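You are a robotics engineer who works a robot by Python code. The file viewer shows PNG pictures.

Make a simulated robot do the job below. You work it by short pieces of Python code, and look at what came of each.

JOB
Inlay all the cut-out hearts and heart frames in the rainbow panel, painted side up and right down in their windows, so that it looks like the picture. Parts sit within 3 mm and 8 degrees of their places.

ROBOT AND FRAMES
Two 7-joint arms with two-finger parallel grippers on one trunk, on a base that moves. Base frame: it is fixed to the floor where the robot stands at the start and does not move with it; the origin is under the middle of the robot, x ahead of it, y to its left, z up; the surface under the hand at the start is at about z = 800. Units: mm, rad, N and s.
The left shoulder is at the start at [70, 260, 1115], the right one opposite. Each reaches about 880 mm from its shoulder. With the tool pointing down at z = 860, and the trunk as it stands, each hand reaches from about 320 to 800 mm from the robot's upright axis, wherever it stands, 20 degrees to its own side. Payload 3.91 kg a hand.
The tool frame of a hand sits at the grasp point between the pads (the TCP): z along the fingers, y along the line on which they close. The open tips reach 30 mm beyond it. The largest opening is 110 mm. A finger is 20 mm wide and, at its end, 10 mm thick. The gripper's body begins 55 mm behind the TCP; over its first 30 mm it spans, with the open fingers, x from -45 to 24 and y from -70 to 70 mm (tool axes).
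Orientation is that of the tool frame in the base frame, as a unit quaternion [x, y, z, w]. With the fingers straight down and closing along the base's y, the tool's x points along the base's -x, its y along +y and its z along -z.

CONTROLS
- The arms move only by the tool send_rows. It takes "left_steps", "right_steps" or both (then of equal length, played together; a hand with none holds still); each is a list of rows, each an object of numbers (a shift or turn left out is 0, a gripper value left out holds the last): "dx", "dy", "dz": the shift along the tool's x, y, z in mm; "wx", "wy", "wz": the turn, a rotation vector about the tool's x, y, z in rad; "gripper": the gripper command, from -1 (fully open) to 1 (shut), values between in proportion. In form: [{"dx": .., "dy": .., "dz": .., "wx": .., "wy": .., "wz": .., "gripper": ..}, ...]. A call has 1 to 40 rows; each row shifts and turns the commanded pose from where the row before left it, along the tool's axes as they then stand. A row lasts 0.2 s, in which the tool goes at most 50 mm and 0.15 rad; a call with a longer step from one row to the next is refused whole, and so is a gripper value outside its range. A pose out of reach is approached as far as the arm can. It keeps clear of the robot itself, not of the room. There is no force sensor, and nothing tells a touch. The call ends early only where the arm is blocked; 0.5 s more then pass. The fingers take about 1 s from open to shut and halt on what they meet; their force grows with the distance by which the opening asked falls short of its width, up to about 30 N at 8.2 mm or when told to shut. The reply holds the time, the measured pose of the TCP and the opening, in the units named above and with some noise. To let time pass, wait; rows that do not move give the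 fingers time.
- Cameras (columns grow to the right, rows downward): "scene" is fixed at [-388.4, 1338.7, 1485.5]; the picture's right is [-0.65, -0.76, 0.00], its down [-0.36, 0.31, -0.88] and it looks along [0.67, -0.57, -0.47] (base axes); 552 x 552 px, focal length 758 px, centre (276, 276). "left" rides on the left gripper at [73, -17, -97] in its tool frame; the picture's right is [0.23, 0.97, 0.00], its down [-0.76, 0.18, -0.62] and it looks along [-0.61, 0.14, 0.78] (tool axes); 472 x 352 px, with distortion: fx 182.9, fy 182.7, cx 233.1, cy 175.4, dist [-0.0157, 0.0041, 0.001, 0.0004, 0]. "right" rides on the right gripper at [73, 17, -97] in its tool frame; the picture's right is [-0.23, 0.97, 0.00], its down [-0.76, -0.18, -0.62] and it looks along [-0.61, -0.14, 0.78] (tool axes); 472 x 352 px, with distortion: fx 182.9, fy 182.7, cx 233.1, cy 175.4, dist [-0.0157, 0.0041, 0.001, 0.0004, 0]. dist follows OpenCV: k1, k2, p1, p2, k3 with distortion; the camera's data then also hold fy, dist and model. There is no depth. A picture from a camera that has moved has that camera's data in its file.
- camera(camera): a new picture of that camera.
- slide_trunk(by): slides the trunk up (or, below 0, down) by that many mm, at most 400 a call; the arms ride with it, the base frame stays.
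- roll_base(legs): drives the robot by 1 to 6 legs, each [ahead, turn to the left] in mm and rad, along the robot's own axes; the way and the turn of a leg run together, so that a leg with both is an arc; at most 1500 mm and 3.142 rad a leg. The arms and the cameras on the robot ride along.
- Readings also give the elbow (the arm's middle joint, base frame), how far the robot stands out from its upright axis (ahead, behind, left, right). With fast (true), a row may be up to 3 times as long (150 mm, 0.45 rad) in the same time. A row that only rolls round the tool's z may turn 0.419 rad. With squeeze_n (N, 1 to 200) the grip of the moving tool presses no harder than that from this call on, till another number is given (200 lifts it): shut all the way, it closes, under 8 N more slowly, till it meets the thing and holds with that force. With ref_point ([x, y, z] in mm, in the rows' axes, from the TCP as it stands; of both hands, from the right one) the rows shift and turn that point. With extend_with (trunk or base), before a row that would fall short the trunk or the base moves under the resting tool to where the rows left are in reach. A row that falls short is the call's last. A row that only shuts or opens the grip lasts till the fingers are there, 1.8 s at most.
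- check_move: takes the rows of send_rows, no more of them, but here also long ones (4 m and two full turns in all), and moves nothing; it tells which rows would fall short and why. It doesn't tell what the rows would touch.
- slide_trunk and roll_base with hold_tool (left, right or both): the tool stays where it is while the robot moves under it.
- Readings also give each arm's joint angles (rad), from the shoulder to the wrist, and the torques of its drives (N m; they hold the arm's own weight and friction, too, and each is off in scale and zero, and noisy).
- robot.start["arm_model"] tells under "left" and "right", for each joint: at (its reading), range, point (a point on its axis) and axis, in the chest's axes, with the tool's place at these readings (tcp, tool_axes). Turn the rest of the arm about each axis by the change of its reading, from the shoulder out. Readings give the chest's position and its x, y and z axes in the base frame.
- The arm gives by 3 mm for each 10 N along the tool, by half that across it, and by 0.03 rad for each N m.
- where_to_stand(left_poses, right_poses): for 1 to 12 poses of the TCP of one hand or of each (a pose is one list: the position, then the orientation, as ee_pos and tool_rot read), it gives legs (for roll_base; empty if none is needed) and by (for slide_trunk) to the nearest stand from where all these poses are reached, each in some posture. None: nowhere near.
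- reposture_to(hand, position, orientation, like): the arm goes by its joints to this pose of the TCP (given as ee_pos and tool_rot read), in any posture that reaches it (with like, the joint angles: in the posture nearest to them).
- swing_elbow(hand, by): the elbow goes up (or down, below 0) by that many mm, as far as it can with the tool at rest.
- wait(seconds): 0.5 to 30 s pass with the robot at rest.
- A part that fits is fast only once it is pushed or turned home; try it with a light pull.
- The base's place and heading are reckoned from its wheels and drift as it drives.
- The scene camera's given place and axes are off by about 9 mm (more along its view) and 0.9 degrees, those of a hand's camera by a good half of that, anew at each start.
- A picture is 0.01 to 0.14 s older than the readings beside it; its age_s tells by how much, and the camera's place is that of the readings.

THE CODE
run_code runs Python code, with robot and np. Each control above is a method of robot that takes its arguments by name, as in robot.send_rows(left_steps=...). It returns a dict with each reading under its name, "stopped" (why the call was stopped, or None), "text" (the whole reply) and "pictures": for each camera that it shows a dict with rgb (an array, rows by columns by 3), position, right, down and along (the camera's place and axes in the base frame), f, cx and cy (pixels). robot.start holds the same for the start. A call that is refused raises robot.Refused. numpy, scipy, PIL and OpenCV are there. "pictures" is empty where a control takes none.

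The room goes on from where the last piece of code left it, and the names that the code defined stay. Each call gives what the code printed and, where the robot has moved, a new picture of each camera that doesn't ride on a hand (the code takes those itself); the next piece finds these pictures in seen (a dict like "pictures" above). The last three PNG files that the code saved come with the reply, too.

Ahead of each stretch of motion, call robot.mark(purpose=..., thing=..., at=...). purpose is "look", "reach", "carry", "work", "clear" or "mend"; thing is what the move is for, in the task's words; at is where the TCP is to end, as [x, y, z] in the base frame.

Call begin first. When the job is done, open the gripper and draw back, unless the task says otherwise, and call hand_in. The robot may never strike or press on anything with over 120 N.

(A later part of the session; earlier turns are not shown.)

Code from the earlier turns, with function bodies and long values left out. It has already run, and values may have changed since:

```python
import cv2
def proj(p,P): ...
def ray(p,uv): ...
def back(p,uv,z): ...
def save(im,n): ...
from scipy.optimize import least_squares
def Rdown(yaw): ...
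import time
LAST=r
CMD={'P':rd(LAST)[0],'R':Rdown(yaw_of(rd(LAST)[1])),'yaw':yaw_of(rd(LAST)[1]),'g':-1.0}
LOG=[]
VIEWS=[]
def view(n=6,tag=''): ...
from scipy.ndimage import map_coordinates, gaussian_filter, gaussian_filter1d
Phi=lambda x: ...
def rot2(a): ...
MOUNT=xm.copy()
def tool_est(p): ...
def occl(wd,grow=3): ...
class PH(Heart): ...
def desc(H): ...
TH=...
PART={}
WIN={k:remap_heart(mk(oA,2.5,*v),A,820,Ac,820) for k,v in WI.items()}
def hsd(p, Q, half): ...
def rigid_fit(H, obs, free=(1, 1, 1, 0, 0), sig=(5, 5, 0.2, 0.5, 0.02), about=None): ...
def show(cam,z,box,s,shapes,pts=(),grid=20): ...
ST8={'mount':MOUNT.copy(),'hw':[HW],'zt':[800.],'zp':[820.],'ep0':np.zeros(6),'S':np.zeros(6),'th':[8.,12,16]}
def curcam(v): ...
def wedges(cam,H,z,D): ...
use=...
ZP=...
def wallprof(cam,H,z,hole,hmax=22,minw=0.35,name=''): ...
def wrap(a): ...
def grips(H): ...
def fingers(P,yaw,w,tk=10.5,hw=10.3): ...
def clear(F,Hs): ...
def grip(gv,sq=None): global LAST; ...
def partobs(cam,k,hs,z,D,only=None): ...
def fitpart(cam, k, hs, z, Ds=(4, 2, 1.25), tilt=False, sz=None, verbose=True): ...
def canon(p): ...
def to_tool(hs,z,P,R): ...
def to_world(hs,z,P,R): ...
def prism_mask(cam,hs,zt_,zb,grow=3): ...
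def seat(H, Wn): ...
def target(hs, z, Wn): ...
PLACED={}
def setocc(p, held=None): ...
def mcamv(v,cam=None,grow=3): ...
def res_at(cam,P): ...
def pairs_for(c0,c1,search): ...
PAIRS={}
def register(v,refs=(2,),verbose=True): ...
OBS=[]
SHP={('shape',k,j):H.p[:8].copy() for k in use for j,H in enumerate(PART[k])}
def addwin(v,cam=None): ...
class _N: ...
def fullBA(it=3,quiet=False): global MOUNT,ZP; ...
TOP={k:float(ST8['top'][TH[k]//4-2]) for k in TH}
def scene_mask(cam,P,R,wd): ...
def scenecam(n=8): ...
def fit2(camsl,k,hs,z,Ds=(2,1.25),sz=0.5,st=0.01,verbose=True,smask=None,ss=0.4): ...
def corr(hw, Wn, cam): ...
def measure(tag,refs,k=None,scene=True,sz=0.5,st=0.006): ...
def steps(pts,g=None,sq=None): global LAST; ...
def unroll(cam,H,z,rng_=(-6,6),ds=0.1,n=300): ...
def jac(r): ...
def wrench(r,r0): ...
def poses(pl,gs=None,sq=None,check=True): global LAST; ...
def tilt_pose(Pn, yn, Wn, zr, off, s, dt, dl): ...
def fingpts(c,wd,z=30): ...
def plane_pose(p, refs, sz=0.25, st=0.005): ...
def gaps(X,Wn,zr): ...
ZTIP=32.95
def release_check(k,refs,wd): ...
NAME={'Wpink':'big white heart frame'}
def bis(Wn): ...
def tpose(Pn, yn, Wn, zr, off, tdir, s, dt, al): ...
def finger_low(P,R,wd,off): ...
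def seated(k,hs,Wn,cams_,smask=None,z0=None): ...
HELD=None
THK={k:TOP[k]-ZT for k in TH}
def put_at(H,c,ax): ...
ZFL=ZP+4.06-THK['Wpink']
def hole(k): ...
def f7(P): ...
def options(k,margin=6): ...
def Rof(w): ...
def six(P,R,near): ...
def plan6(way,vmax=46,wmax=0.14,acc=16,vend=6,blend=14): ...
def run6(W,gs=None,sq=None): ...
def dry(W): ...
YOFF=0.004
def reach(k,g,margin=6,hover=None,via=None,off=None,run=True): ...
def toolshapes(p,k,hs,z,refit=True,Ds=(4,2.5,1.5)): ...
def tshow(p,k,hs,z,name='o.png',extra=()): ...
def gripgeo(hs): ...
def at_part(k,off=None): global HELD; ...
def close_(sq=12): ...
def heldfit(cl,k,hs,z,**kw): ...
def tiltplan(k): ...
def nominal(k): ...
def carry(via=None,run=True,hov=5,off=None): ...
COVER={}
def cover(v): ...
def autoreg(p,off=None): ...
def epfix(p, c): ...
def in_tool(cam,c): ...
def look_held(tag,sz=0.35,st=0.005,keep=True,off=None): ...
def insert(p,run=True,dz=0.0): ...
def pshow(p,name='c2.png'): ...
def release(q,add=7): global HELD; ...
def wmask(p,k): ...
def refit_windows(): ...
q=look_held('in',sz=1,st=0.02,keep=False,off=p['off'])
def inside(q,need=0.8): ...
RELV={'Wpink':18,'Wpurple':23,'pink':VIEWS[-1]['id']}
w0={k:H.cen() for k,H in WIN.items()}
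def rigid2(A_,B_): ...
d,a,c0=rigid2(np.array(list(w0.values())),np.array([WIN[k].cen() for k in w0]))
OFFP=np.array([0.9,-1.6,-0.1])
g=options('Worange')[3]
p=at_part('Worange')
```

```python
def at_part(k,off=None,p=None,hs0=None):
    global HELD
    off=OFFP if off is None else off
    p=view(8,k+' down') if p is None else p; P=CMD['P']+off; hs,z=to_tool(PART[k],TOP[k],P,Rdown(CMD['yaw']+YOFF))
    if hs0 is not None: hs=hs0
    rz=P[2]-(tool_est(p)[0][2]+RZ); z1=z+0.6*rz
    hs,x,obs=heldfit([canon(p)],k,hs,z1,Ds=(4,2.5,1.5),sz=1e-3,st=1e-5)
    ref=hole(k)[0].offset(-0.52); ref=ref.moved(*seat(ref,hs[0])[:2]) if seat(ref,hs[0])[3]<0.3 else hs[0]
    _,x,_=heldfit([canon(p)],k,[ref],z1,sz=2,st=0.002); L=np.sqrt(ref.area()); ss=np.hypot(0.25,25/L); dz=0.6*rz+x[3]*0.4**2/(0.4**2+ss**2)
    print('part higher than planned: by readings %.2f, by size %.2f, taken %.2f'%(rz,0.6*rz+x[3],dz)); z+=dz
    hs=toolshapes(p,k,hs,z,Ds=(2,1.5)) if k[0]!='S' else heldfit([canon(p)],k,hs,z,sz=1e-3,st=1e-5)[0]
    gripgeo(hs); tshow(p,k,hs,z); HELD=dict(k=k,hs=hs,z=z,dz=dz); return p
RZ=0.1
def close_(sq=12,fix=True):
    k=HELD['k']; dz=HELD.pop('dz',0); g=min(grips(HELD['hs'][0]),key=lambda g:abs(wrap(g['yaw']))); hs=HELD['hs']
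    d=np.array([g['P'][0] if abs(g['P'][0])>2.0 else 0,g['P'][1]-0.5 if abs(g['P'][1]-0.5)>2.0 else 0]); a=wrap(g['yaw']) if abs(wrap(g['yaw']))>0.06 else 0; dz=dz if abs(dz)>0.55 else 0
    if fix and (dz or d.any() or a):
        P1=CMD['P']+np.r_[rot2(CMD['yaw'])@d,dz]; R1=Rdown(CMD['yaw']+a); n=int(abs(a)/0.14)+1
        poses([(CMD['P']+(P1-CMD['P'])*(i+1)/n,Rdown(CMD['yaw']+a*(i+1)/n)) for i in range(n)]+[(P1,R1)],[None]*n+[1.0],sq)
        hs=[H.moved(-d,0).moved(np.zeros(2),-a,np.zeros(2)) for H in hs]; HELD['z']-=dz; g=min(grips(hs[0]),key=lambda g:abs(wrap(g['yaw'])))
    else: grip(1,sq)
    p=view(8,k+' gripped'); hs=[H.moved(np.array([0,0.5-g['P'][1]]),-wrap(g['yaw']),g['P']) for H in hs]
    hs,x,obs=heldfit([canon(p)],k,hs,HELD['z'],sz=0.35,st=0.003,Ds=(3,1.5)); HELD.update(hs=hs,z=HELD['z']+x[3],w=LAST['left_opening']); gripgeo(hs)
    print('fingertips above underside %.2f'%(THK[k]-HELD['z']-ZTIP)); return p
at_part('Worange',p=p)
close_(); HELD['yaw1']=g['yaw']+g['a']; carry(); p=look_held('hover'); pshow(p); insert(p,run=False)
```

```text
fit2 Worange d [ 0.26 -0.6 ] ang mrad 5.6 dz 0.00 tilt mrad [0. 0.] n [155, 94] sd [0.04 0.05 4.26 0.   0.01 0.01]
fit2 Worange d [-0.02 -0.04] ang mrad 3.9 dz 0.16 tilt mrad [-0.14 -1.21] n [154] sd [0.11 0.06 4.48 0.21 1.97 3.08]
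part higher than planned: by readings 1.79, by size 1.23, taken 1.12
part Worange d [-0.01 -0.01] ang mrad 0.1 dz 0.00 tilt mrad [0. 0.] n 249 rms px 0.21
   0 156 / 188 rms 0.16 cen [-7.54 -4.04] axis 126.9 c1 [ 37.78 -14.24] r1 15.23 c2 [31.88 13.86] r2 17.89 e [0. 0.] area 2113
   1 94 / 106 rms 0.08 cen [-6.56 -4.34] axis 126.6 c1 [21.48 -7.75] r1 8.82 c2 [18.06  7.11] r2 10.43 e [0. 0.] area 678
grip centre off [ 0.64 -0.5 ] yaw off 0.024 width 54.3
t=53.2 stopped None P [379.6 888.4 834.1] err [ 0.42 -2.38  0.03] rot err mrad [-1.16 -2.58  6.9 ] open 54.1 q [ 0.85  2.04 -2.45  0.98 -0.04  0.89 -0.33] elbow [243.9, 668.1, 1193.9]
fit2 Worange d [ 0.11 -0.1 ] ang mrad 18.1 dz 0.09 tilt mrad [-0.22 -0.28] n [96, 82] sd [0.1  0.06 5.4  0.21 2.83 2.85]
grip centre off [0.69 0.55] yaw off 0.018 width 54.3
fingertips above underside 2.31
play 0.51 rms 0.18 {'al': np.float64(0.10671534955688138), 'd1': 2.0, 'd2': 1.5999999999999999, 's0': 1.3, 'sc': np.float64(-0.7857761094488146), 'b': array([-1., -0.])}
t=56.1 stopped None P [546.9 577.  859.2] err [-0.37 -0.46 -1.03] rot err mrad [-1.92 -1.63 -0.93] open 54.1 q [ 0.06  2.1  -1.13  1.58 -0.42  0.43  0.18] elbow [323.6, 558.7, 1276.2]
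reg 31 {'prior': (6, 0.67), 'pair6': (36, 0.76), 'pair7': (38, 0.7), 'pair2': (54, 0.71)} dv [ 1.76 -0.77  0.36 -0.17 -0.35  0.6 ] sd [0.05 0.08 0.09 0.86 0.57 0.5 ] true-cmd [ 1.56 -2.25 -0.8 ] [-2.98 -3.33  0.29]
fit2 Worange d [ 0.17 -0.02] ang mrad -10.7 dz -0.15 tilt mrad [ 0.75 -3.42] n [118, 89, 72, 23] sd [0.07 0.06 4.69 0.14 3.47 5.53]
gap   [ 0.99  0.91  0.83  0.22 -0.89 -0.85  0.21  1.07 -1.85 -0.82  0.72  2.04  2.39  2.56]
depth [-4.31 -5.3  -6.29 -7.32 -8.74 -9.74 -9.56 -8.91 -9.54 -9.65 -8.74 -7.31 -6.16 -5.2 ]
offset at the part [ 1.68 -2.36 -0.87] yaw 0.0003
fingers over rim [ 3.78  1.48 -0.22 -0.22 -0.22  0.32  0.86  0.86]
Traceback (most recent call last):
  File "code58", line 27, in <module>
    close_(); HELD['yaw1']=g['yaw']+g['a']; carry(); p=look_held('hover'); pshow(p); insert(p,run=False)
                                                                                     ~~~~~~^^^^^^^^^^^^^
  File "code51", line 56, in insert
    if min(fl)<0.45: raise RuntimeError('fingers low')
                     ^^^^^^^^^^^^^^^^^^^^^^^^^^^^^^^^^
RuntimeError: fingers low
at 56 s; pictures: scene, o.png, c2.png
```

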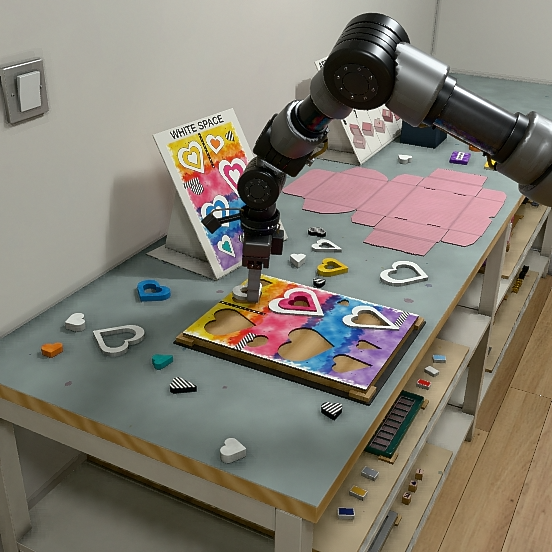

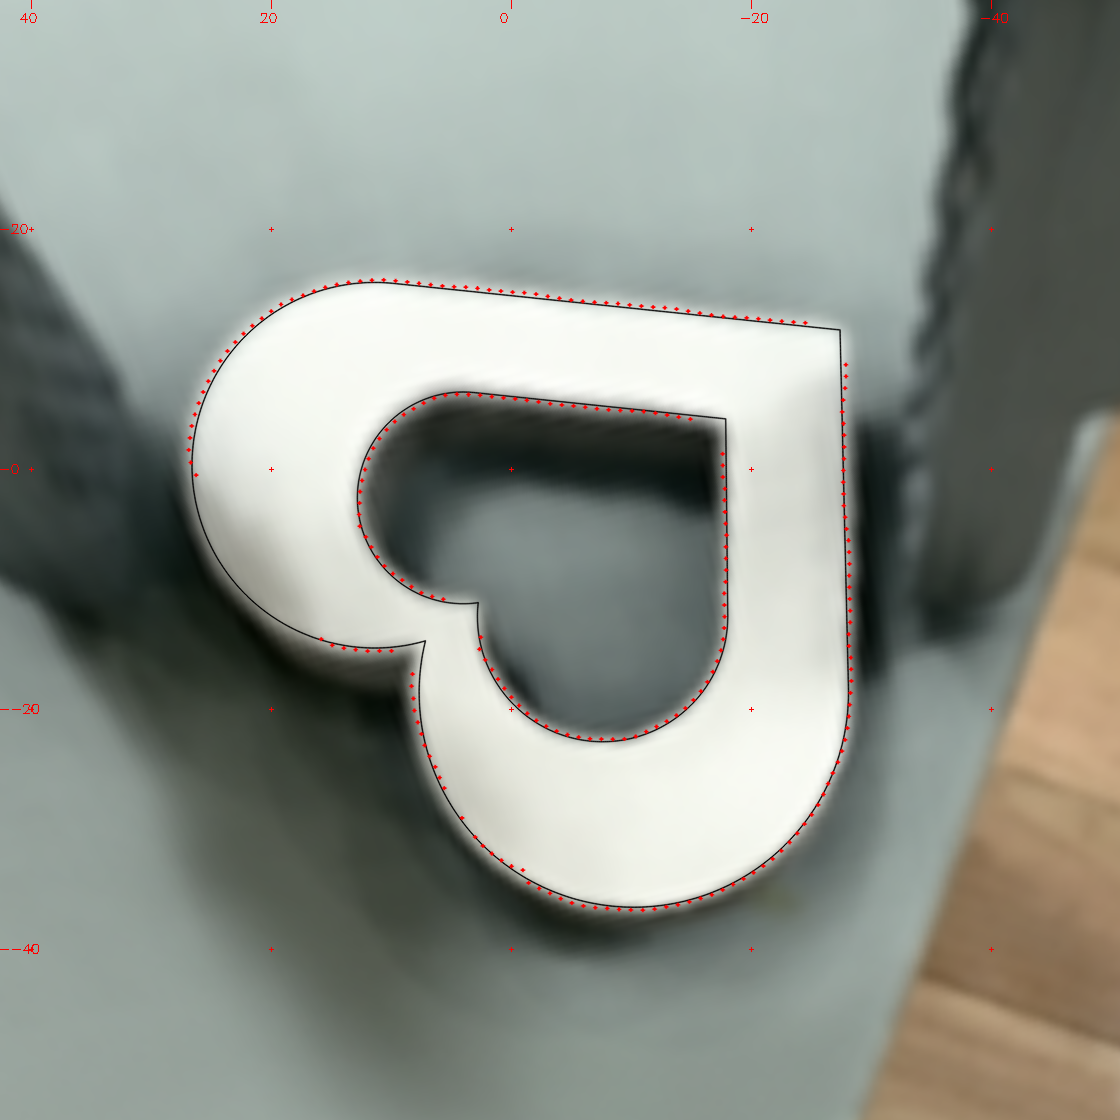

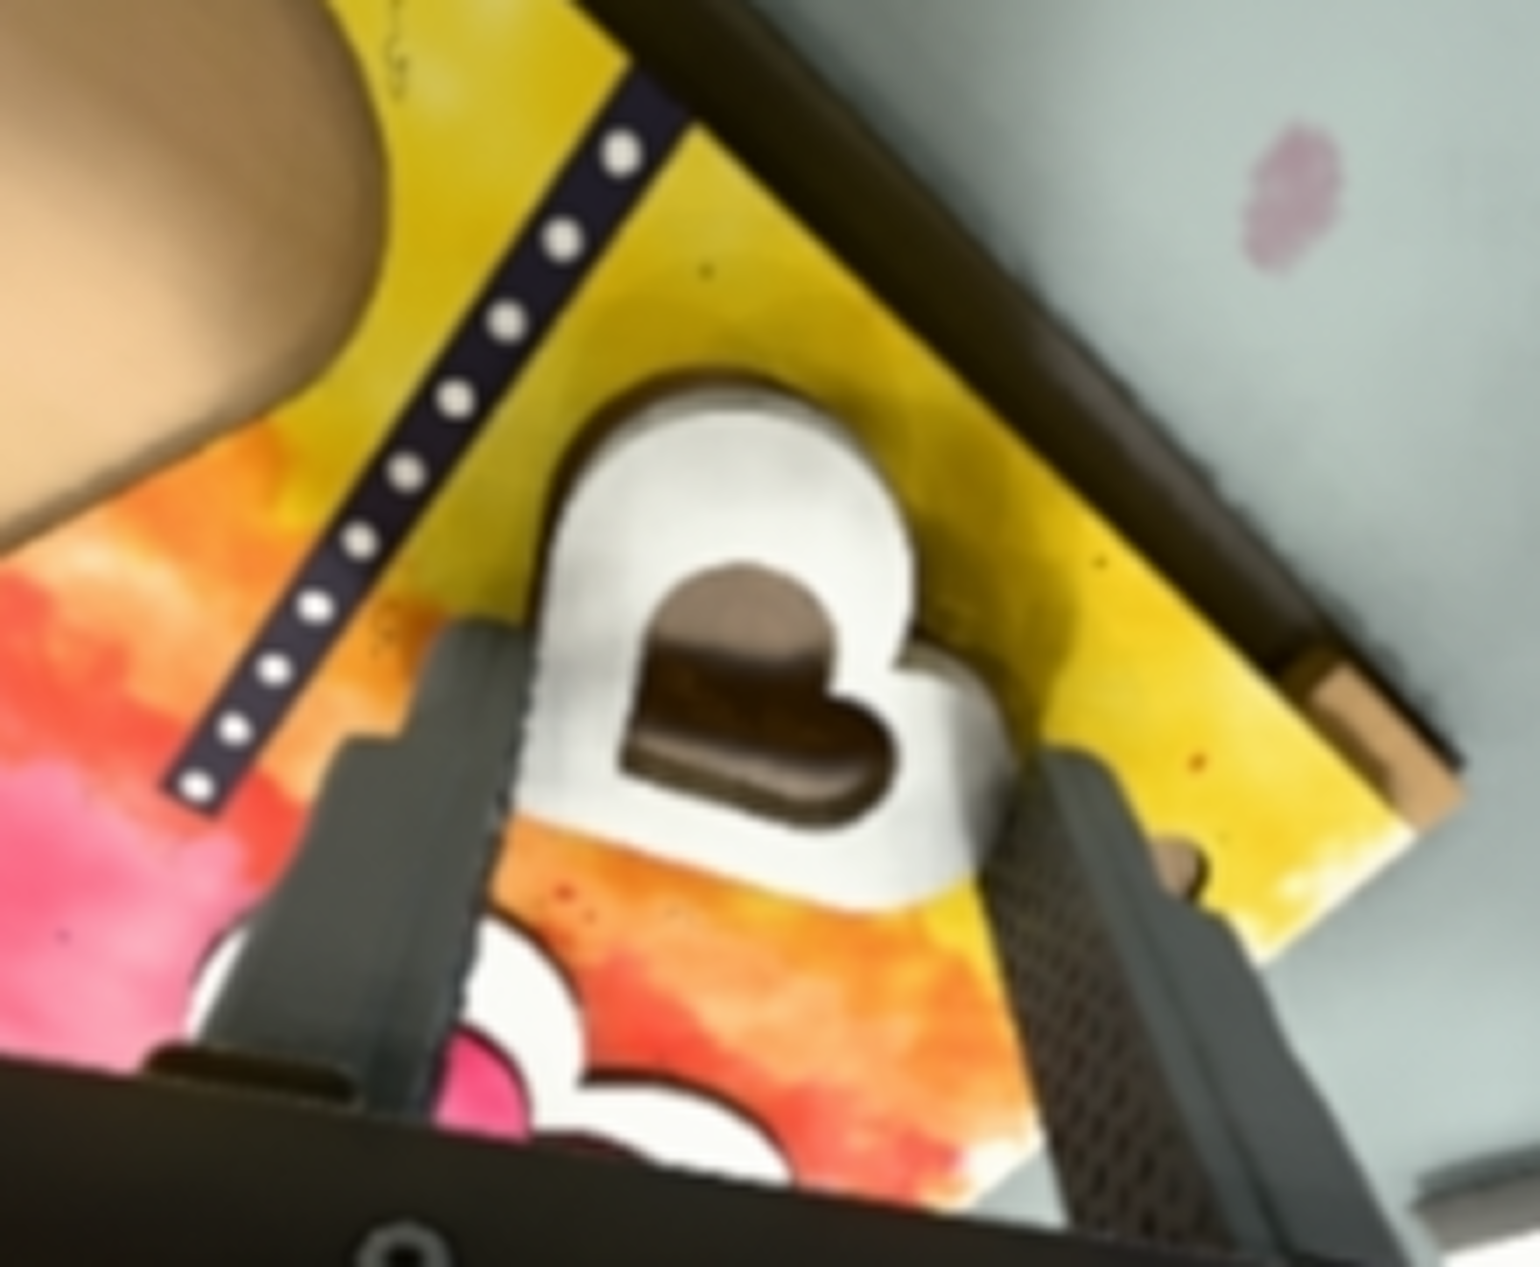

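```python
def rigid_window(k,shape,extra=()):
    ob=[(curcam(v),n,e,v=='S') for v,key,n,e in OBS if key==('shape','w',k)]+list(extra)
    H=shape.moved(*seat(shape,WIN[k])[:2]); out=None
    Qs=[back(c,e['px'],ZP)[:,:2] for c,n,e,s_ in ob]; hf=[(e['idx']>=n)*H.n for c,n,e,s_ in ob]
    ws=[e['k']/(0.5 if s_ else 0.3)*np.sqrt(np.minimum(e['k'],1)*np.where((e['w']>0.2)&(e['w']<1.8),0.3,1)) for c,n,e,s_ in ob]
    h,x,rr=rigid_fit(H,(np.concatenate(hf),np.vstack(Qs),np.concatenate(ws)),free=(1,1,1,1,0),sig=(5,5,0.2,0.1,0.02)); print('rigid',k,x,len(rr),np.median(np.abs(rr)))
    for Q,f,(c,n,e,s_) in zip(Qs,hf,ob): print('   n',len(Q),'res %.2f'%np.median(e['k']),rigid_fit(h,(f,Q,e['k']/0.3),free=(1,1,0,0,0),sig=(0.5,0.5,1,1,1))[1][:2])
    return h.offset(x[3])
cm=mcamv(p['id'],grow=1); e=wedges(cm,WIN['orange'],ZP,1.5); print(len(e['idx']),WIN['orange'].sdl(e['Q'])[::3])
sh=PH(np.r_[SHP['shape','Worange',0],0,0]).offset(0.5)
h=rigid_window('orange',sh,[(cm,WIN['orange'].n,e,False)] if len(e['idx'])>5 else [])
print(desc(h),'\n',desc(WIN['orange']))
box=(515,590,540,625)
save(np.vstack([np.hstack([show(c,ZP,box,9,[(h,ZP,(0,0,255))]) for c in cs]) for cs in ((cm,curcam(6)),(curcam(28),curcam(0)))]),'o.png')
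```

```text
23 [-0.01 -0.05 -0.05 -0.18 -0.08 -0.1  -0.12 -0.04]
rigid orange [ 0.14 -0.04 -0.01  0.1   0.  ] 583 0.3039137620016751
   n 170 res 0.35 [-0.15 -0.05]
   n 101 res 0.47 [-0.28  0.32]
   n 170 res 0.35 [-0.47  0.45]
   n 52 res 0.69 [-0.02 -0.1 ]
   n 67 res 1.90 [-0.02 -0.14]
   n 23 res 1.46 [0.04 0.17]
cen [553.94 583.64] axis -5.4 c1 [ 39.08 -14.42] r1 15.86 c2 [33.   13.43] r2 18.48 e [0. 0.] area 2224 
 cen [553.83 583.61] axis -4.7 c1 [ 38.67 -14.77] r1 15.85 c2 [32.85 13.81] r2 18.02 e [0. 0.] area 2205
at 56 s; pictures: o.png
```

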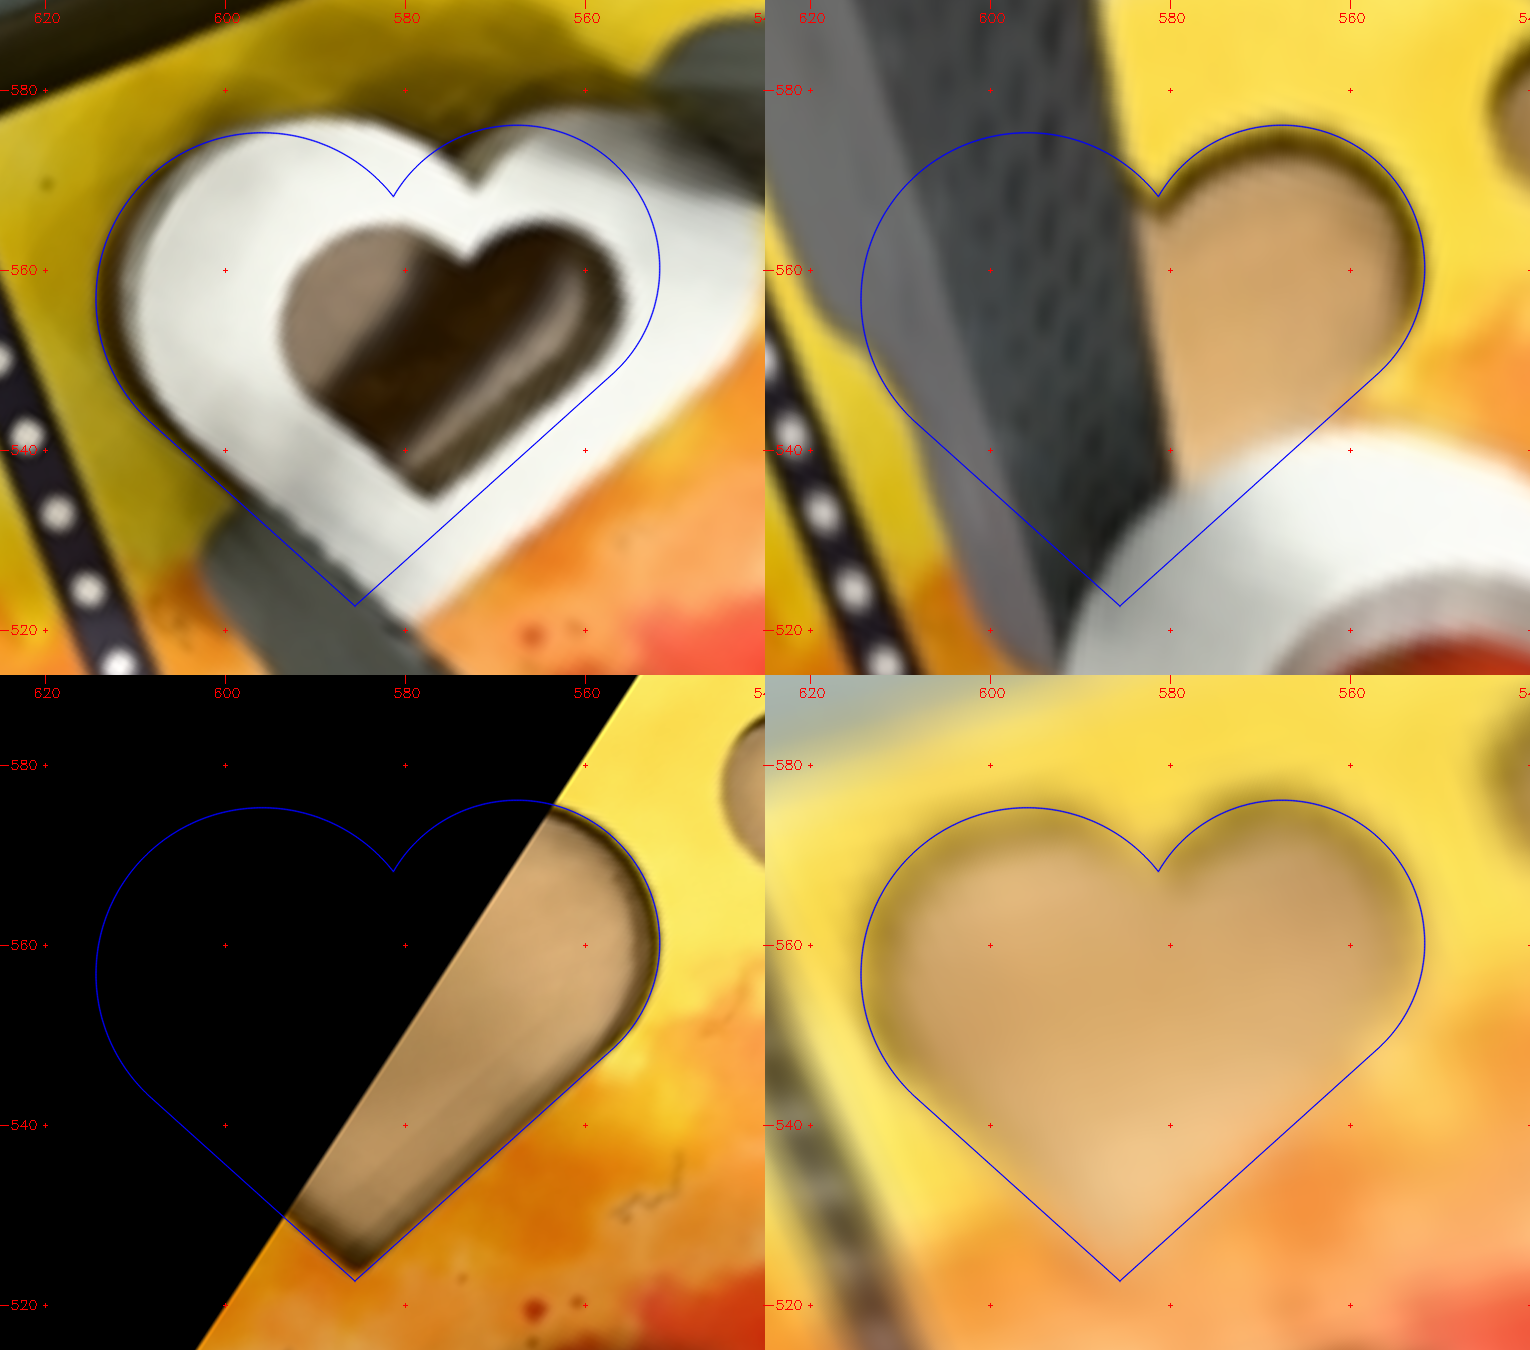

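```python
WIN['orange']=PH((h.p+WIN['orange'].p)/2,h.n)
def tiltplan(k):
    Wn,zr=hole(k); b=bis(Wn); Nn=Wn.nor(); sb=Nn[0]@b; ax=-(Wn.pts()-Wn.tip)@b; good=(Nn@b>=min(0.45,sb-0.01))
    reachL=min(ax[:Wn.n][good[:Wn.n]&(np.arange(Wn.n)<0.75*Wn.n)].max(),ax[Wn.n:][good[Wn.n:]&(np.arange(Wn.n)>0.25*Wn.n)].max())
    H=HELD['hs'][0]; up=THK[k]-HELD['z']-ZTIP; af=(-(fingers(np.zeros(2),0,HELD['w'],10,10)-H.tip)@bis(H)).min()
    d1={8:2.0,12:2.4,16:2.4}[TH[k]] if k[0]!='S' else 2.0
    while True:
        al=min(d1/(0.8*reachL),0.13); d=min(d1,al*0.95*reachL)
        if up-d+al*af>=0.65: break
        d1-=0.05
    d2=min(up-0.8,2.6 if k[0]=='S' else 5)
    return dict(al=al,d1=d,d2=d2,s0=float(np.clip(0.9/sb,1.3,2.0)),sc=-0.4/sb-0.25,b=b)
print(tiltplan('Worange'))
insert(p); q=look_held('in',sz=1,st=0.02,keep=False,off=p['off']); pshow(q); print(inside(q))
```

```text
{'al': np.float64(0.0676574286740223), 'd1': 1.3499999999999994, 'd2': np.float64(1.6555135395509069), 's0': 1.3, 'sc': np.float64(-0.7869475935467334), 'b': array([-1., -0.])}
fingers over rim [4.05 1.75 0.7  0.7  0.7  0.9  1.11 0.8 ]
t=57.9 stopped None P [550.  578.4 852.2] err [ 0.9  -0.21  0.61] rot err mrad [0.99 2.65 5.09] open 54.1 q [-0.06  2.05 -1.04  1.47 -0.5   0.57  0.15] elbow [343.8, 546.7, 1261.6]
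reg 32 {'prior': (6, 0.77), 'pair6': (40, 0.48), 'pair7': (40, 0.63), 'pair2': (64, 0.74)} dv [ 1.32 -0.22  0.43 -0.64 -2.52 -0.39] sd [0.05 0.07 0.08 0.76 0.4  0.47] true-cmd [ 1.75 -1.83  0.64] [0.55 0.1  3.9 ]
fit2 Worange d [0.21 0.17] ang mrad 5.1 dz -0.38 tilt mrad [ 3.33 -4.79] n [120, 94, 82, 22] sd [0.08 0.06 4.94 0.15 4.84 6.82]
gap   [ 0.02  0.21  0.4   0.68  1.12  1.16  0.78  1.41  1.09  0.95  0.48 -0.06 -0.2   0.23]
depth [0.35 0.41 0.48 0.55 0.63 0.67 0.65 0.6  0.63 0.62 0.56 0.48 0.42 0.38]
offset at the part [ 1.72 -1.87  0.64] yaw 0.0039
False
at 58 s; pictures: scene, c2.png
```

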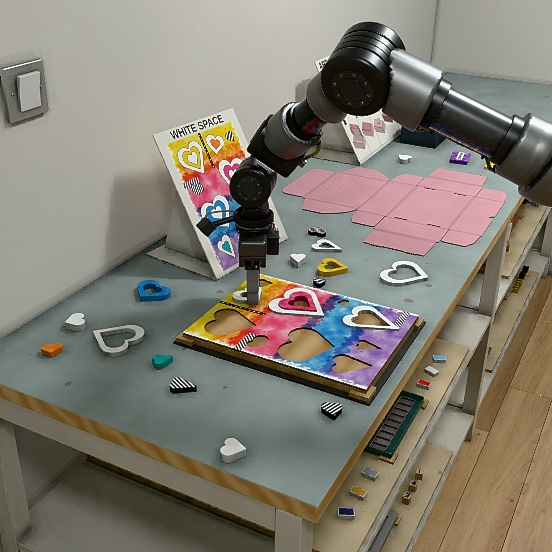

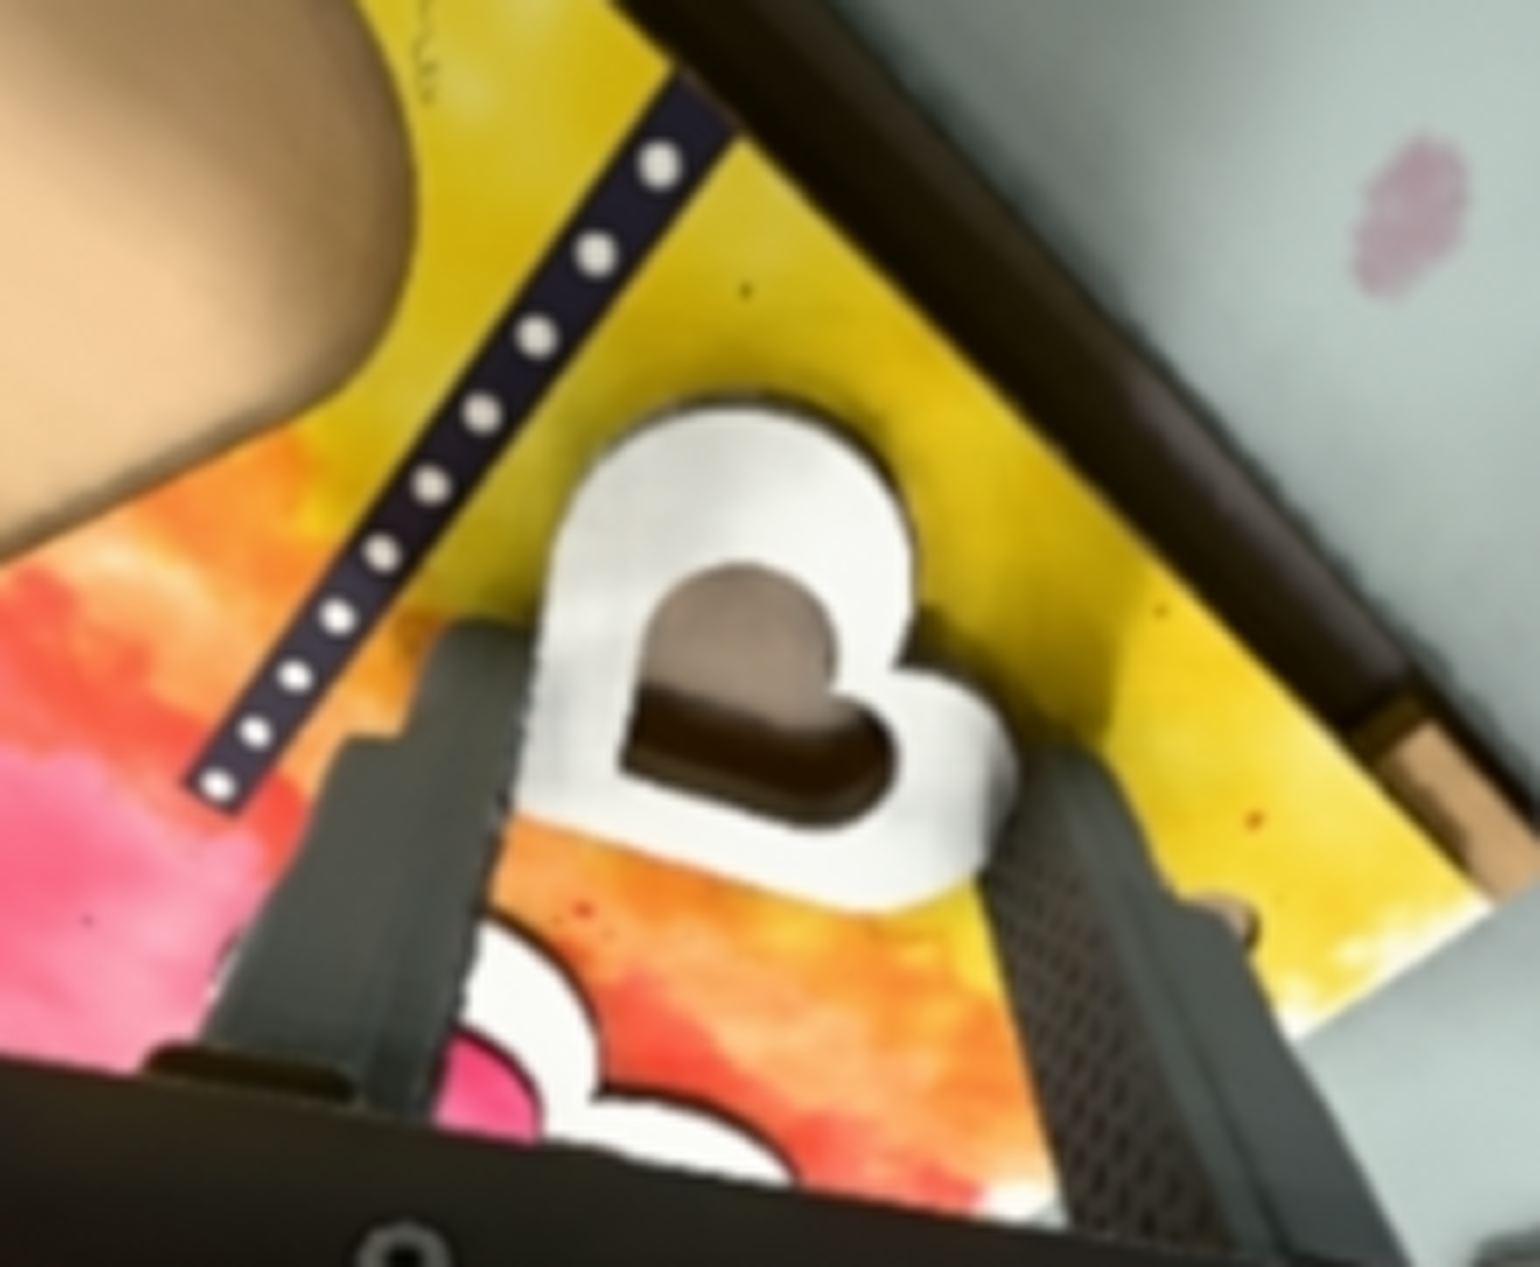

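```python
def miss(q):
    Wn,zr=hole(HELD['k']); X=q['X'][::2]; c=X[:,:2].mean(0); hf=(np.arange(len(X))>=len(X)//2).astype(int)
    r=least_squares(lambda y:hsd(Wn.p,(X[:,:2]-c)@rot2(y[2]).T+c+y[:2],hf)+y[3],[0,0,0,0.5]); a=r.x[2]; P=q['c']['P'][:2]
    print('miss',r.x[:2],'mrad %.1f'%(a*1e3)); return rot2(a)@(P-c)+c+r.x[:2]-P,a
def recentre(q,gain=1.3,down=0.4):
    d,a=miss(q); P=CMD['P']; y=CMD['yaw']
    poses([(P+np.r_[d*gain*0.6,0],Rdown(y+a*0.6)),(P+np.r_[d*gain,-down],Rdown(y+a))])
    return look_held('in',sz=1,st=0.02,keep=False,off=q['off'])
print(LAST['left_joint torques'],LOG[-2][1]['left_joint torques'])
robot.mark(purpose='work',thing=NAME['Worange'],at=[float(a) for a in CMD['P']+q['off']])
q=recentre(q); print(inside(q),LAST['left_joint torques'])
```

```text
[2.84, 20.38, 2.42, -3.36, -0.28, -0.11, 0.0] [3.28, 21.02, 3.34, -3.47, 0.21, -0.13, -0.03]
miss [ 0.5  -0.27] mrad -9.9
t=58.3 stopped None P [550.  578.2 851.9] err [ 0.34 -0.09  0.71] rot err mrad [2.83 3.47 2.4 ] open 54.1 q [-0.06  2.05 -1.04  1.47 -0.5   0.57  0.15] elbow [343.8, 546.7, 1261.6]
reg 33 {'prior': (6, 1.77), 'pair6': (40, 0.55), 'pair7': (40, 0.67), 'pair2': (62, 0.68)} dv [ 0.85 -0.83 -0.03 -0.48 -3.86  4.57] sd [0.05 0.07 0.08 0.77 0.41 0.49] true-cmd [ 1.11 -1.75  0.7 ] [ 1.58 -0.22  7.09]
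fit2 Worange d [0.22 0.17] ang mrad 3.9 dz -0.36 tilt mrad [ 1.64 -6.  ] n [119, 94, 84, 21] sd [0.08 0.06 4.91 0.15 4.79 6.81]
gap   [ 0.01  0.09  0.18  0.37  0.91  1.23  1.07  1.47  0.92  0.97  0.67  0.2  -0.02  0.3 ]
depth [0.67 0.76 0.86 0.95 1.03 1.04 0.97 0.92 0.92 0.87 0.78 0.7  0.68 0.67]
offset at the part [ 1.06 -1.8   0.71] yaw 0.0071
False [2.67, 19.91, 2.8, -3.74, -0.18, -0.03, -0.07]
at 58 s; pictures: scene
```

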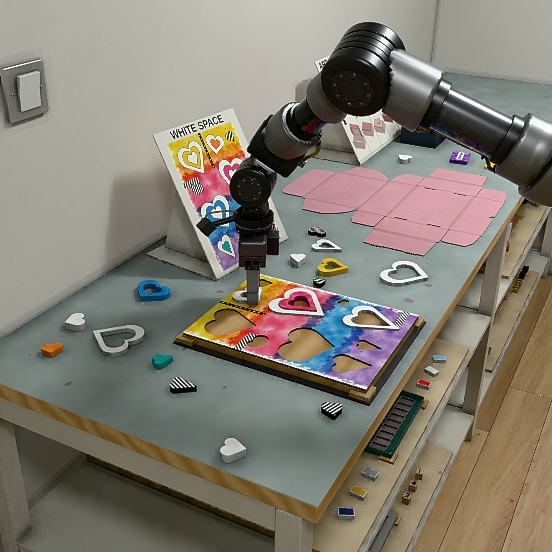

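```python
ok=release(q); RELV['Worange']=VIEWS[-1]['id']; refit_windows(); print(ok)
for k in ('S_long','S_left','S_tiny'): options(k)
```

```text
t=59.2 stopped None P [551.1 578.6 851.1] err [ 1.44  0.31 -0.09] rot err mrad [2.83 3.47 2.4 ] open 61.1 q [-0.06  2.05 -1.04  1.47 -0.5   0.57  0.15] elbow [340.2, 545.8, 1261.2]
reg 34 {'prior': (6, 0.5), 'pair6': (38, 0.84), 'pair7': (36, 0.76), 'pair2': (58, 0.76)} dv [ 0.23 -0.26  0.24 -0.35 -3.1   0.01] sd [0.05 0.08 0.08 0.8  0.4  0.51] true-cmd [ 1.52 -1.19 -0.6 ] [1.12 0.26 4.11]
fit2 Worange d [-0.2   0.07] ang mrad -3.4 dz -0.31 tilt mrad [-6.65 -0.83] n [153, 94, 95, 17] sd [0.05 0.08 4.11 0.15 6.65 5.15]
Worange top against its seated height: mean -0.31 min -0.45 max -0.11 least gap 0.22
window yellow changed by 0.45 cen [507.1  666.08] axis 35.2 c1 [ 59.97 -19.02] r1 23.05 c2 [58.86 22.32] r2 26.41 e [0. 0.] area 4970
window S_round changed by 0.27 cen [427.78 663.74] axis 16.1 c1 [16.4  -9.91] r1 12.63 c2 [18.97  9.32] r2 10.70 e [0. 0.] area 926
True
S_long 0 cam on lobe side yaw -3.00 -> -3.07 q7 -0.7 -> -0.7 w 27.1 foot 29/35 off 3.9 table 46.1 teal panel 23.9 Wpurple
S_long 1 cam on tip side yaw 0.14 -> 0.07 q7 2.5 -> 2.4 w 27.1 foot 29/35 off 3.9 table 46.1 teal panel 24.2 Wpurple
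S_long 2 cam on tip side yaw -5.31 -> -5.39 q7 -3.0 -> -3.1 w 28.2 foot 29/33 off 4.7 table 25.8 teal panel 20.1 Wpurple
S_long 3 cam on lobe side yaw -2.17 -> -2.24 q7 0.1 -> 0.1 w 28.2 foot 29/33 off 4.7 table 25.5 teal panel 20.2 Wpurple
S_left 0 cam on lobe side yaw -4.43 -> -2.94 q7 -2.5 -> -0.1 w 28.0 foot 14/21 off -0.4 table 99.0  panel -3.1 Worange
S_left 1 cam on tip side yaw -1.29 -> 0.20 q7 0.6 -> 3.0 w 28.0 foot 14/21 off -0.4 table 99.0  panel -3.1 Worange
S_left 2 cam on tip side yaw -6.24 -> -4.74 q7 -4.3 -> -1.9 w 26.3 foot 12/22 off -3.0 table 99.0  panel 16.0 Worange
S_left 3 cam on lobe side yaw -3.09 -> -1.60 q7 -1.2 -> 1.3 w 26.3 foot 12/22 off -3.0 table 99.0  panel 16.0 Worange
S_tiny 0 cam on lobe side yaw -2.88 -> -3.98 q7 0.1 -> -1.2 w 18.8 foot 9/16 off -1.9 table 13.2 yellow panel 5.6 Wpurple
S_tiny 1 cam on tip side yaw 0.26 -> -0.83 q7 3.2 -> 1.9 w 18.8 foot 9/16 off -1.9 table 13.4 yellow panel 5.4 Wpurple
S_tiny 2 cam on tip side yaw -4.68 -> -5.78 q7 -1.7 -> -3.0 w 21.0 foot 10/14 off -0.2 table 20.7 yellow panel 12.3 Wpurple
S_tiny 3 cam on lobe side yaw -1.53 -> -2.63 q7 1.4 -> 0.1 w 21.0 foot 10/14 off -0.2 table 20.7 yellow panel 12.3 Wpurple
at 59 s; pictures: scene, c2.png
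```

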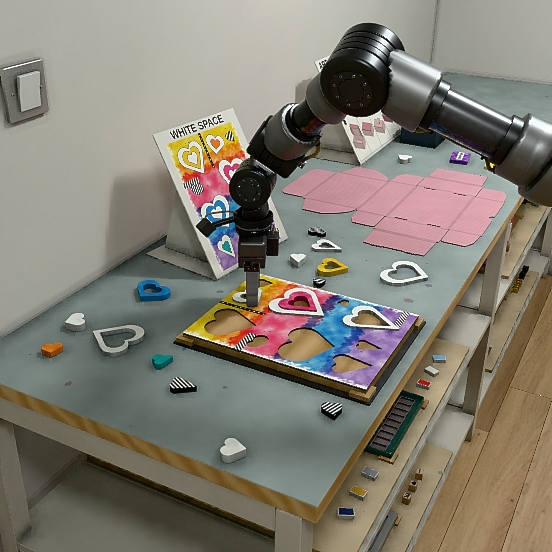

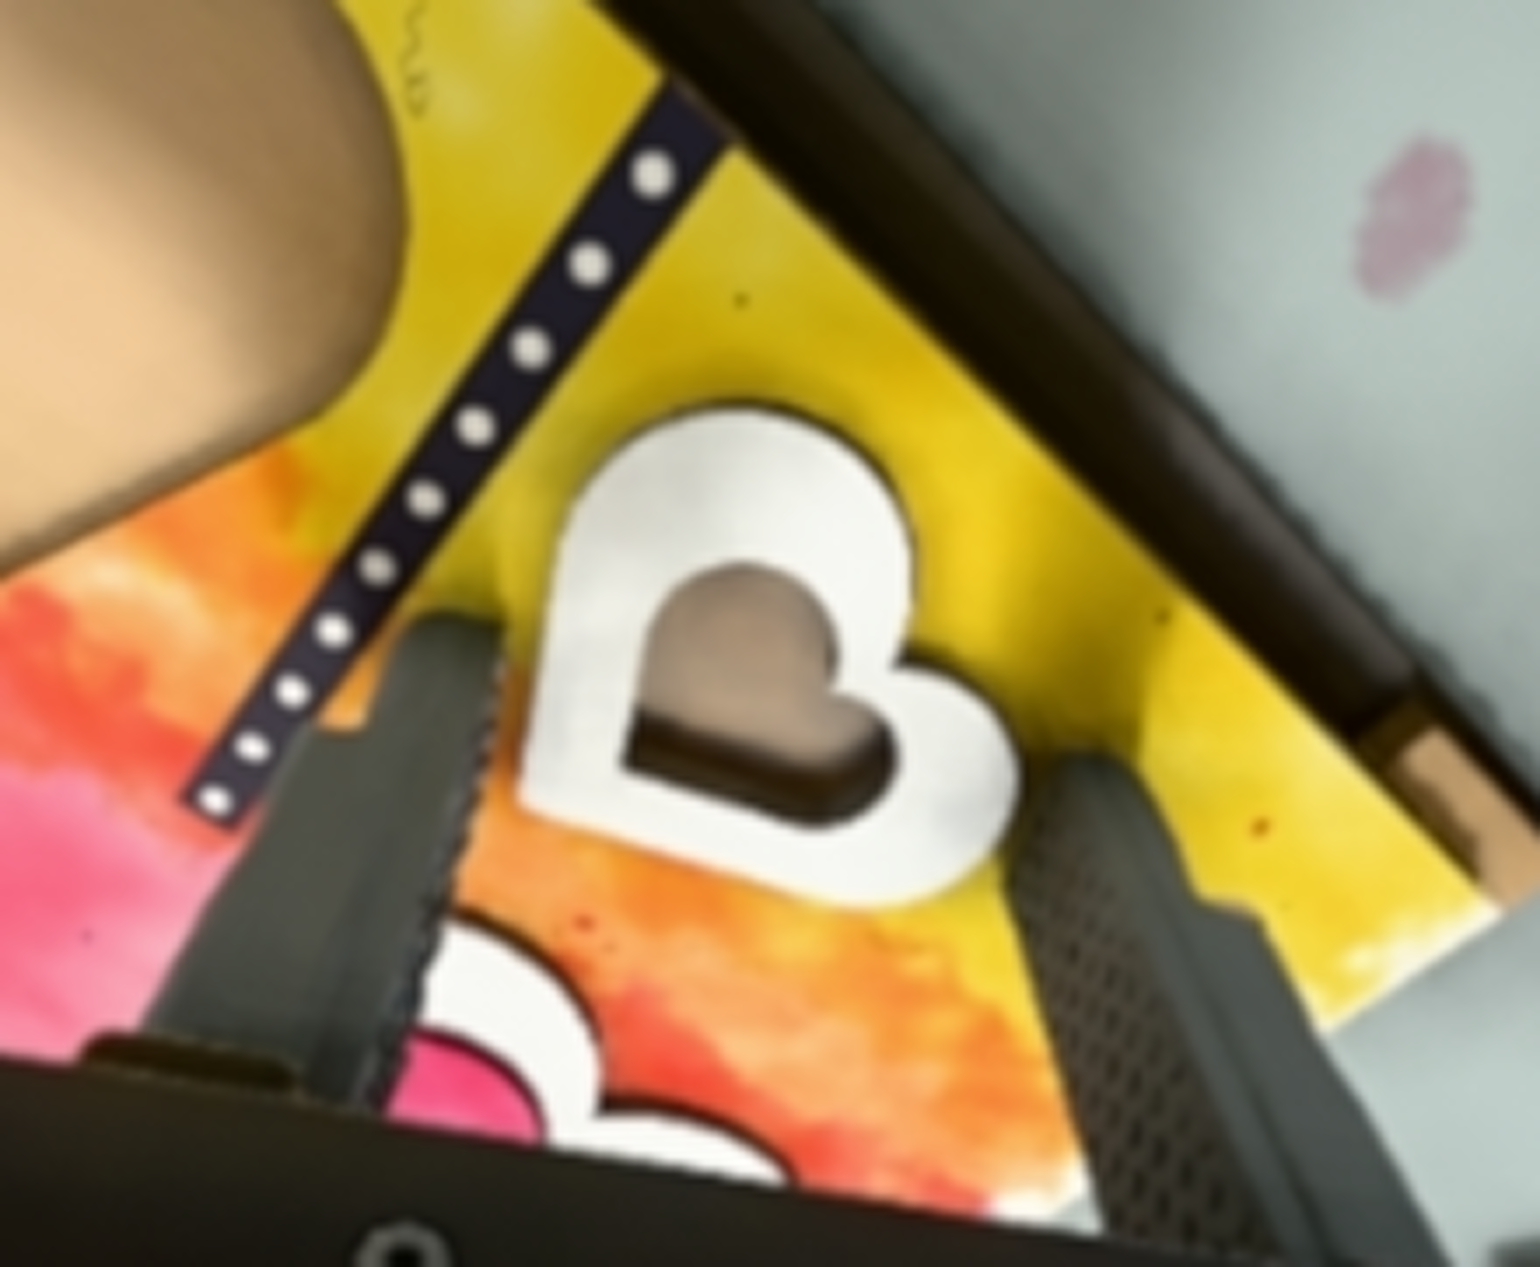

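```python
ZFL-=0.25
for k,v in PLACED.items(): v['z']=ZFL+THK[k]
def sdfull(p,Q):
    tip=p[:2]; c1,r1,c2,r2=p[2:4],p[4],p[5:7],p[7]; ns=[];Ts=[]
    for c,r,sg in ((c1,r1,1),(c2,r2,-1)):
        v=tip-c; a0=np.arctan2(v[1],v[0])+sg*np.arccos(min(r/np.hypot(*v),0.999)); n=np.array([np.cos(a0),np.sin(a0)]); ns.append(n); Ts.append(c+r*n)
    poly=[tip,Ts[0],c1,c2,Ts[1]]; d=np.full(len(Q),-1e9)
    for a,b in zip(poly,poly[1:]+poly[:1]):
        e=(b-a)/np.hypot(*(b-a)); h=(Q-a)@np.array([e[1],-e[0]]); 
        d=np.maximum(d,h-(0 if (a is tip or b is tip) else 0.25*min(r1,r2)))
    dl=np.maximum((Q-tip)@ns[0],(Q-tip)@ns[1]); t1=np.array([-ns[0][1],ns[0][0]]); t2=np.array([ns[1][1],-ns[1][0]]); e=(c2-c1)/np.hypot(*(c2-c1))
    front=np.maximum(np.minimum((Q-c1)@t1,(Q-c2)@t2),(Q-c1)@np.array([e[1],-e[0]]))
    back_=((Q-c1)@t1>0)&((Q-c1)@e<0.5*np.hypot(*(c2-c1)))|((Q-c2)@t2>0)&((Q-c1)@e>=0.5*np.hypot(*(c2-c1)))
    dc=np.minimum(np.hypot(*(Q-c1).T)-r1,np.hypot(*(Q-c2).T)-r2); behind=(Q-c1)@np.array([e[1],-e[0]])<0
    inner=behind&((Q-c1)@e>0)&((Q-c2)@e<0)
    return np.where(back_&~inner,dc,dl)
STR={}
def stripefit(cam,k,H,z,sz=1e-3,shape=0,iters=2,verbose=True,zb=None,dbg=None,sxy=5):
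    c0=H.cen(); hgt=THK[k] if zb is None else z-zb; img=cam['rgbf']; x=np.zeros(4); ds=np.zeros(8); first=k not in STR
    loc=lambda Q,y,Hh:((Q-c0-y[:2])@rot2(y[2])+c0)
    ax=H.axis(); kk=res_at(cam,np.r_[c0,z])
    for it in range(iters+(2 if first else 0)):
        Hc=PH(H.p+np.r_[ds,0,0],H.n).moved(x[:2],x[2],c0); sil=prism_mask(cam,[Hc],z+x[3],z+x[3]-hgt,0); el=lambda g:cv2.getStructuringElement(cv2.MORPH_ELLIPSE,(2*g+1,2*g+1))
        g=4 if (first and it<2) else 2
        oc=occl(cam['open'],1)>0; roi=(cv2.dilate(sil,el(g))>0)&~oc; out=(cv2.dilate(sil,el(g))==0)&~oc
        wv=gaussian_filter(out.astype(float),1.8); bg=np.stack([gaussian_filter(img[...,c]*out,1.8) for c in range(3)],-1)/np.maximum(wv,1e-9)[...,None]
        vv,uu=np.nonzero(roi); uv=np.c_[uu,vv].astype(float); I=img[vv,uu]; Bg=bg[vv,uu]; d=ray(cam,uv); dd=d[:,:2]/d[:,2:]; o=cam['position']
        Jm=np.array([proj(cam,np.r_[c0+e,z])-proj(cam,np.r_[c0,z]) for e in np.eye(2)]); Ji=np.linalg.inv(Jm)
        pl=lambda zz:o[:2]+dd*(zz-o[2])
        if first and it==0:
            Q=pl(z); ins=sdfull(H.p,Q)<-1; gI=I[ins].mean(1); gI=gI-gI.mean(); best=(0,)
            for a in np.radians(np.arange(0,180,1.5)):
                for T in np.arange(4.0,7.5,0.1):
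                    v=(gI*np.exp(-2j*np.pi*((Q[ins]-c0)@[np.cos(a),np.sin(a)])/T)).sum()
                    if abs(v)>best[0]: best=(abs(v),a,T,np.angle(v))
            sp=np.array([best[1]-ax,best[2],best[3],0.5])
        elif it==0: sp=STR[k].copy()
        def model(y,full=False):
            xx,s_,dsh=y[:4],y[4:8],y[8:16]; p=H.p[:8]+dsh; zz=z+xx[3]; q=loc(pl(zz),xx,H); sg=0.72/kk
            at=Phi(-sdfull(p,q)/sg); al=Phi(-np.min([sdfull(p,loc(pl(zz-h),xx,H)) for h in np.linspace(0,hgt,7)],0)/sg)
            n=np.array([np.cos(ax+s_[0]),np.sin(ax+s_[0])]); ph_=2*np.pi*((q-c0)@n)/s_[1]+s_[2]; f=2*np.pi/s_[1]*np.linalg.norm(Ji@(rot2(xx[2])@n))*0.72
            sw=s_[3]+sum(2/(np.pi*m)*np.sin(np.pi*m*s_[3])*np.cos(m*ph_)*np.exp(-0.5*(m*f)**2) for m in (1,2,3))
            u=(q-c0)/12; Bs=np.c_[at*sw,at*sw*u[:,0],at*sw*u[:,1],at*sw*u[:,0]**2,at*sw*u[:,1]**2,at*sw*u[:,0]*u[:,1],at,al-at]
            Y=I-Bg*(1-al)[:,None]; co=np.linalg.solve(Bs.T@Bs+1e-2*np.eye(8),Bs.T@Y); R_=Y-Bs@co
            return (R_,I-R_) if full else R_
        fix=1e-3 if not (first or shape) else 1
        sig=np.r_[sxy,sxy,0.2,sz,0.3*fix*0.1,1*fix*0.1,3*fix,0.2,np.full(8,shape or 1e-3)]; y0=np.r_[x,sp,ds]; ym=np.r_[np.zeros(4),sp if first or shape else STR[k],np.zeros(8)]
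        r=least_squares(lambda y:np.r_[model(y).ravel()/12*0.5,(y-ym)/sig],y0,loss='soft_l1',f_scale=0.5,x_scale=np.minimum(sig,[1,1,.05,1,.05,.1,.5,.1]+[1]*8),max_nfev=25); x,sp,ds=r.x[:4],r.x[4:8],r.x[8:]
    Hn=PH(H.p+np.r_[ds,0,0],H.n); R_,M=model(r.x,True)
    if first or shape:
        n=np.array([np.cos(ax+sp[0]),np.sin(ax+sp[0])]); STR[k]=np.array([ax+sp[0]-Hn.axis(),sp[1],sp[2]+2*np.pi*((Hn.cen()-c0)@n)/sp[1],sp[3]])
    if verbose: print('stripes',k,'d',x[:2],'mrad %.1f dz %.2f'%(x[2]*1e3,x[3]),'rms %.1f'%np.sqrt((R_**2).mean()),'n',len(I),sp,'shape',ds,'sd',np.sqrt(np.diag(np.linalg.inv(r.jac.T@r.jac)))[:4])
    if dbg:
        im=img.copy(); im[vv,uu]=M; df=np.full_like(img,128); df[vv,uu]=128+2*R_; u0,u1,v0,v1=max(uu.min()-8,0),uu.max()+8,max(vv.min()-8,0),vv.max()+8; s_=int(560/max(u1-u0,v1-v0))
        save(np.hstack([cv2.resize(np.clip(a[v0:v1,u0:u1],0,255).astype(np.uint8),None,fx=s_,fy=s_,interpolation=cv2.INTER_CUBIC) for a in (img,im,df)]),dbg)
    return Hn.moved(x[:2],x[2],c0),x
Ht=WIN['S_round']; Qs=Ht.cen()+np.random.default_rng(1).uniform(-25,25,(3000,2)); a_,b_=sdfull(Ht.p,Qs),Ht.sd(Qs); m=np.abs(b_)<1.5; print(np.percentile(np.abs(a_-b_)[m],[50,90,99]),(np.sign(a_)!=np.sign(b_)).mean())
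t0=time.time()
Hs,x=stripefit(curcam(3),'S_left',PART['S_left'][0],TOP['S_left'],dbg='c1.png'); print(desc(Hs),time.time()-t0); PART['S_left']=[Hs]
Hs,x=stripefit(curcam(3),'S_long',PART['S_long'][0],TOP['S_long'],dbg='c2.png'); print(desc(Hs)); PART['S_long']=[Hs]
Hs,x=stripefit(curcam(1),'S_tiny',PART['S_tiny'][0],TOP['S_tiny'],dbg='o.png'); print(desc(Hs)); print(STR)
```

```text
[ 0.    0.   25.78] 0.020666666666666667
stripes S_left d [0.1  0.51] mrad 25.3 dz 0.00 rms 16.3 n 475 [ 0.74  5.44 -0.99  0.73] shape [ 0. -0. -0. -0.  0.  0.  0.  0.] sd [0.09 0.07 0.01 0.  ]
cen [231.5  683.82] axis -38.6 c1 [21.74 -6.18] r1 7.05 c2 [21.96  8.24] r2 8.84 e [0. 0.] area 571 2.6387171745300293
stripes S_long d [-2.9   0.38] mrad 40.3 dz -0.00 rms 12.4 n 318 [0.91 5.39 2.26 0.63] shape [ 0. -0. -0.  0. -0.  0.  0. -0.] sd [0.13 0.13 0.02 0.  ]
cen [419.58 821.56] axis 33.3 c1 [35.15 -6.54] r1 7.57 c2 [33.59  6.31] r2 8.28 e [0. 0.] area 704
stripes S_tiny d [ 1.49 -1.83] mrad 240.5 dz 0.00 rms 12.3 n 314 [ 0.94  5.61 -1.86  0.72] shape [ 0.  0.  0. -0.  0. -0.  0.  0.] sd [0.12 0.2  0.02 0.  ]
cen [532.72 425.28] axis 68.7 c1 [16.75 -5.58] r1 6.43 c2 [15.24  3.88] r2 6.10 e [0. 0.] area 314
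{'S_left': array([ 0.74,  5.44, -0.99,  0.73]), 'S_long': array([0.91, 5.39, 2.26, 0.63]), 'S_tiny': array([ 0.94,  5.61, -1.86,  0.72])}
at 59 s; pictures: c1.png, c2.png, o.png
```

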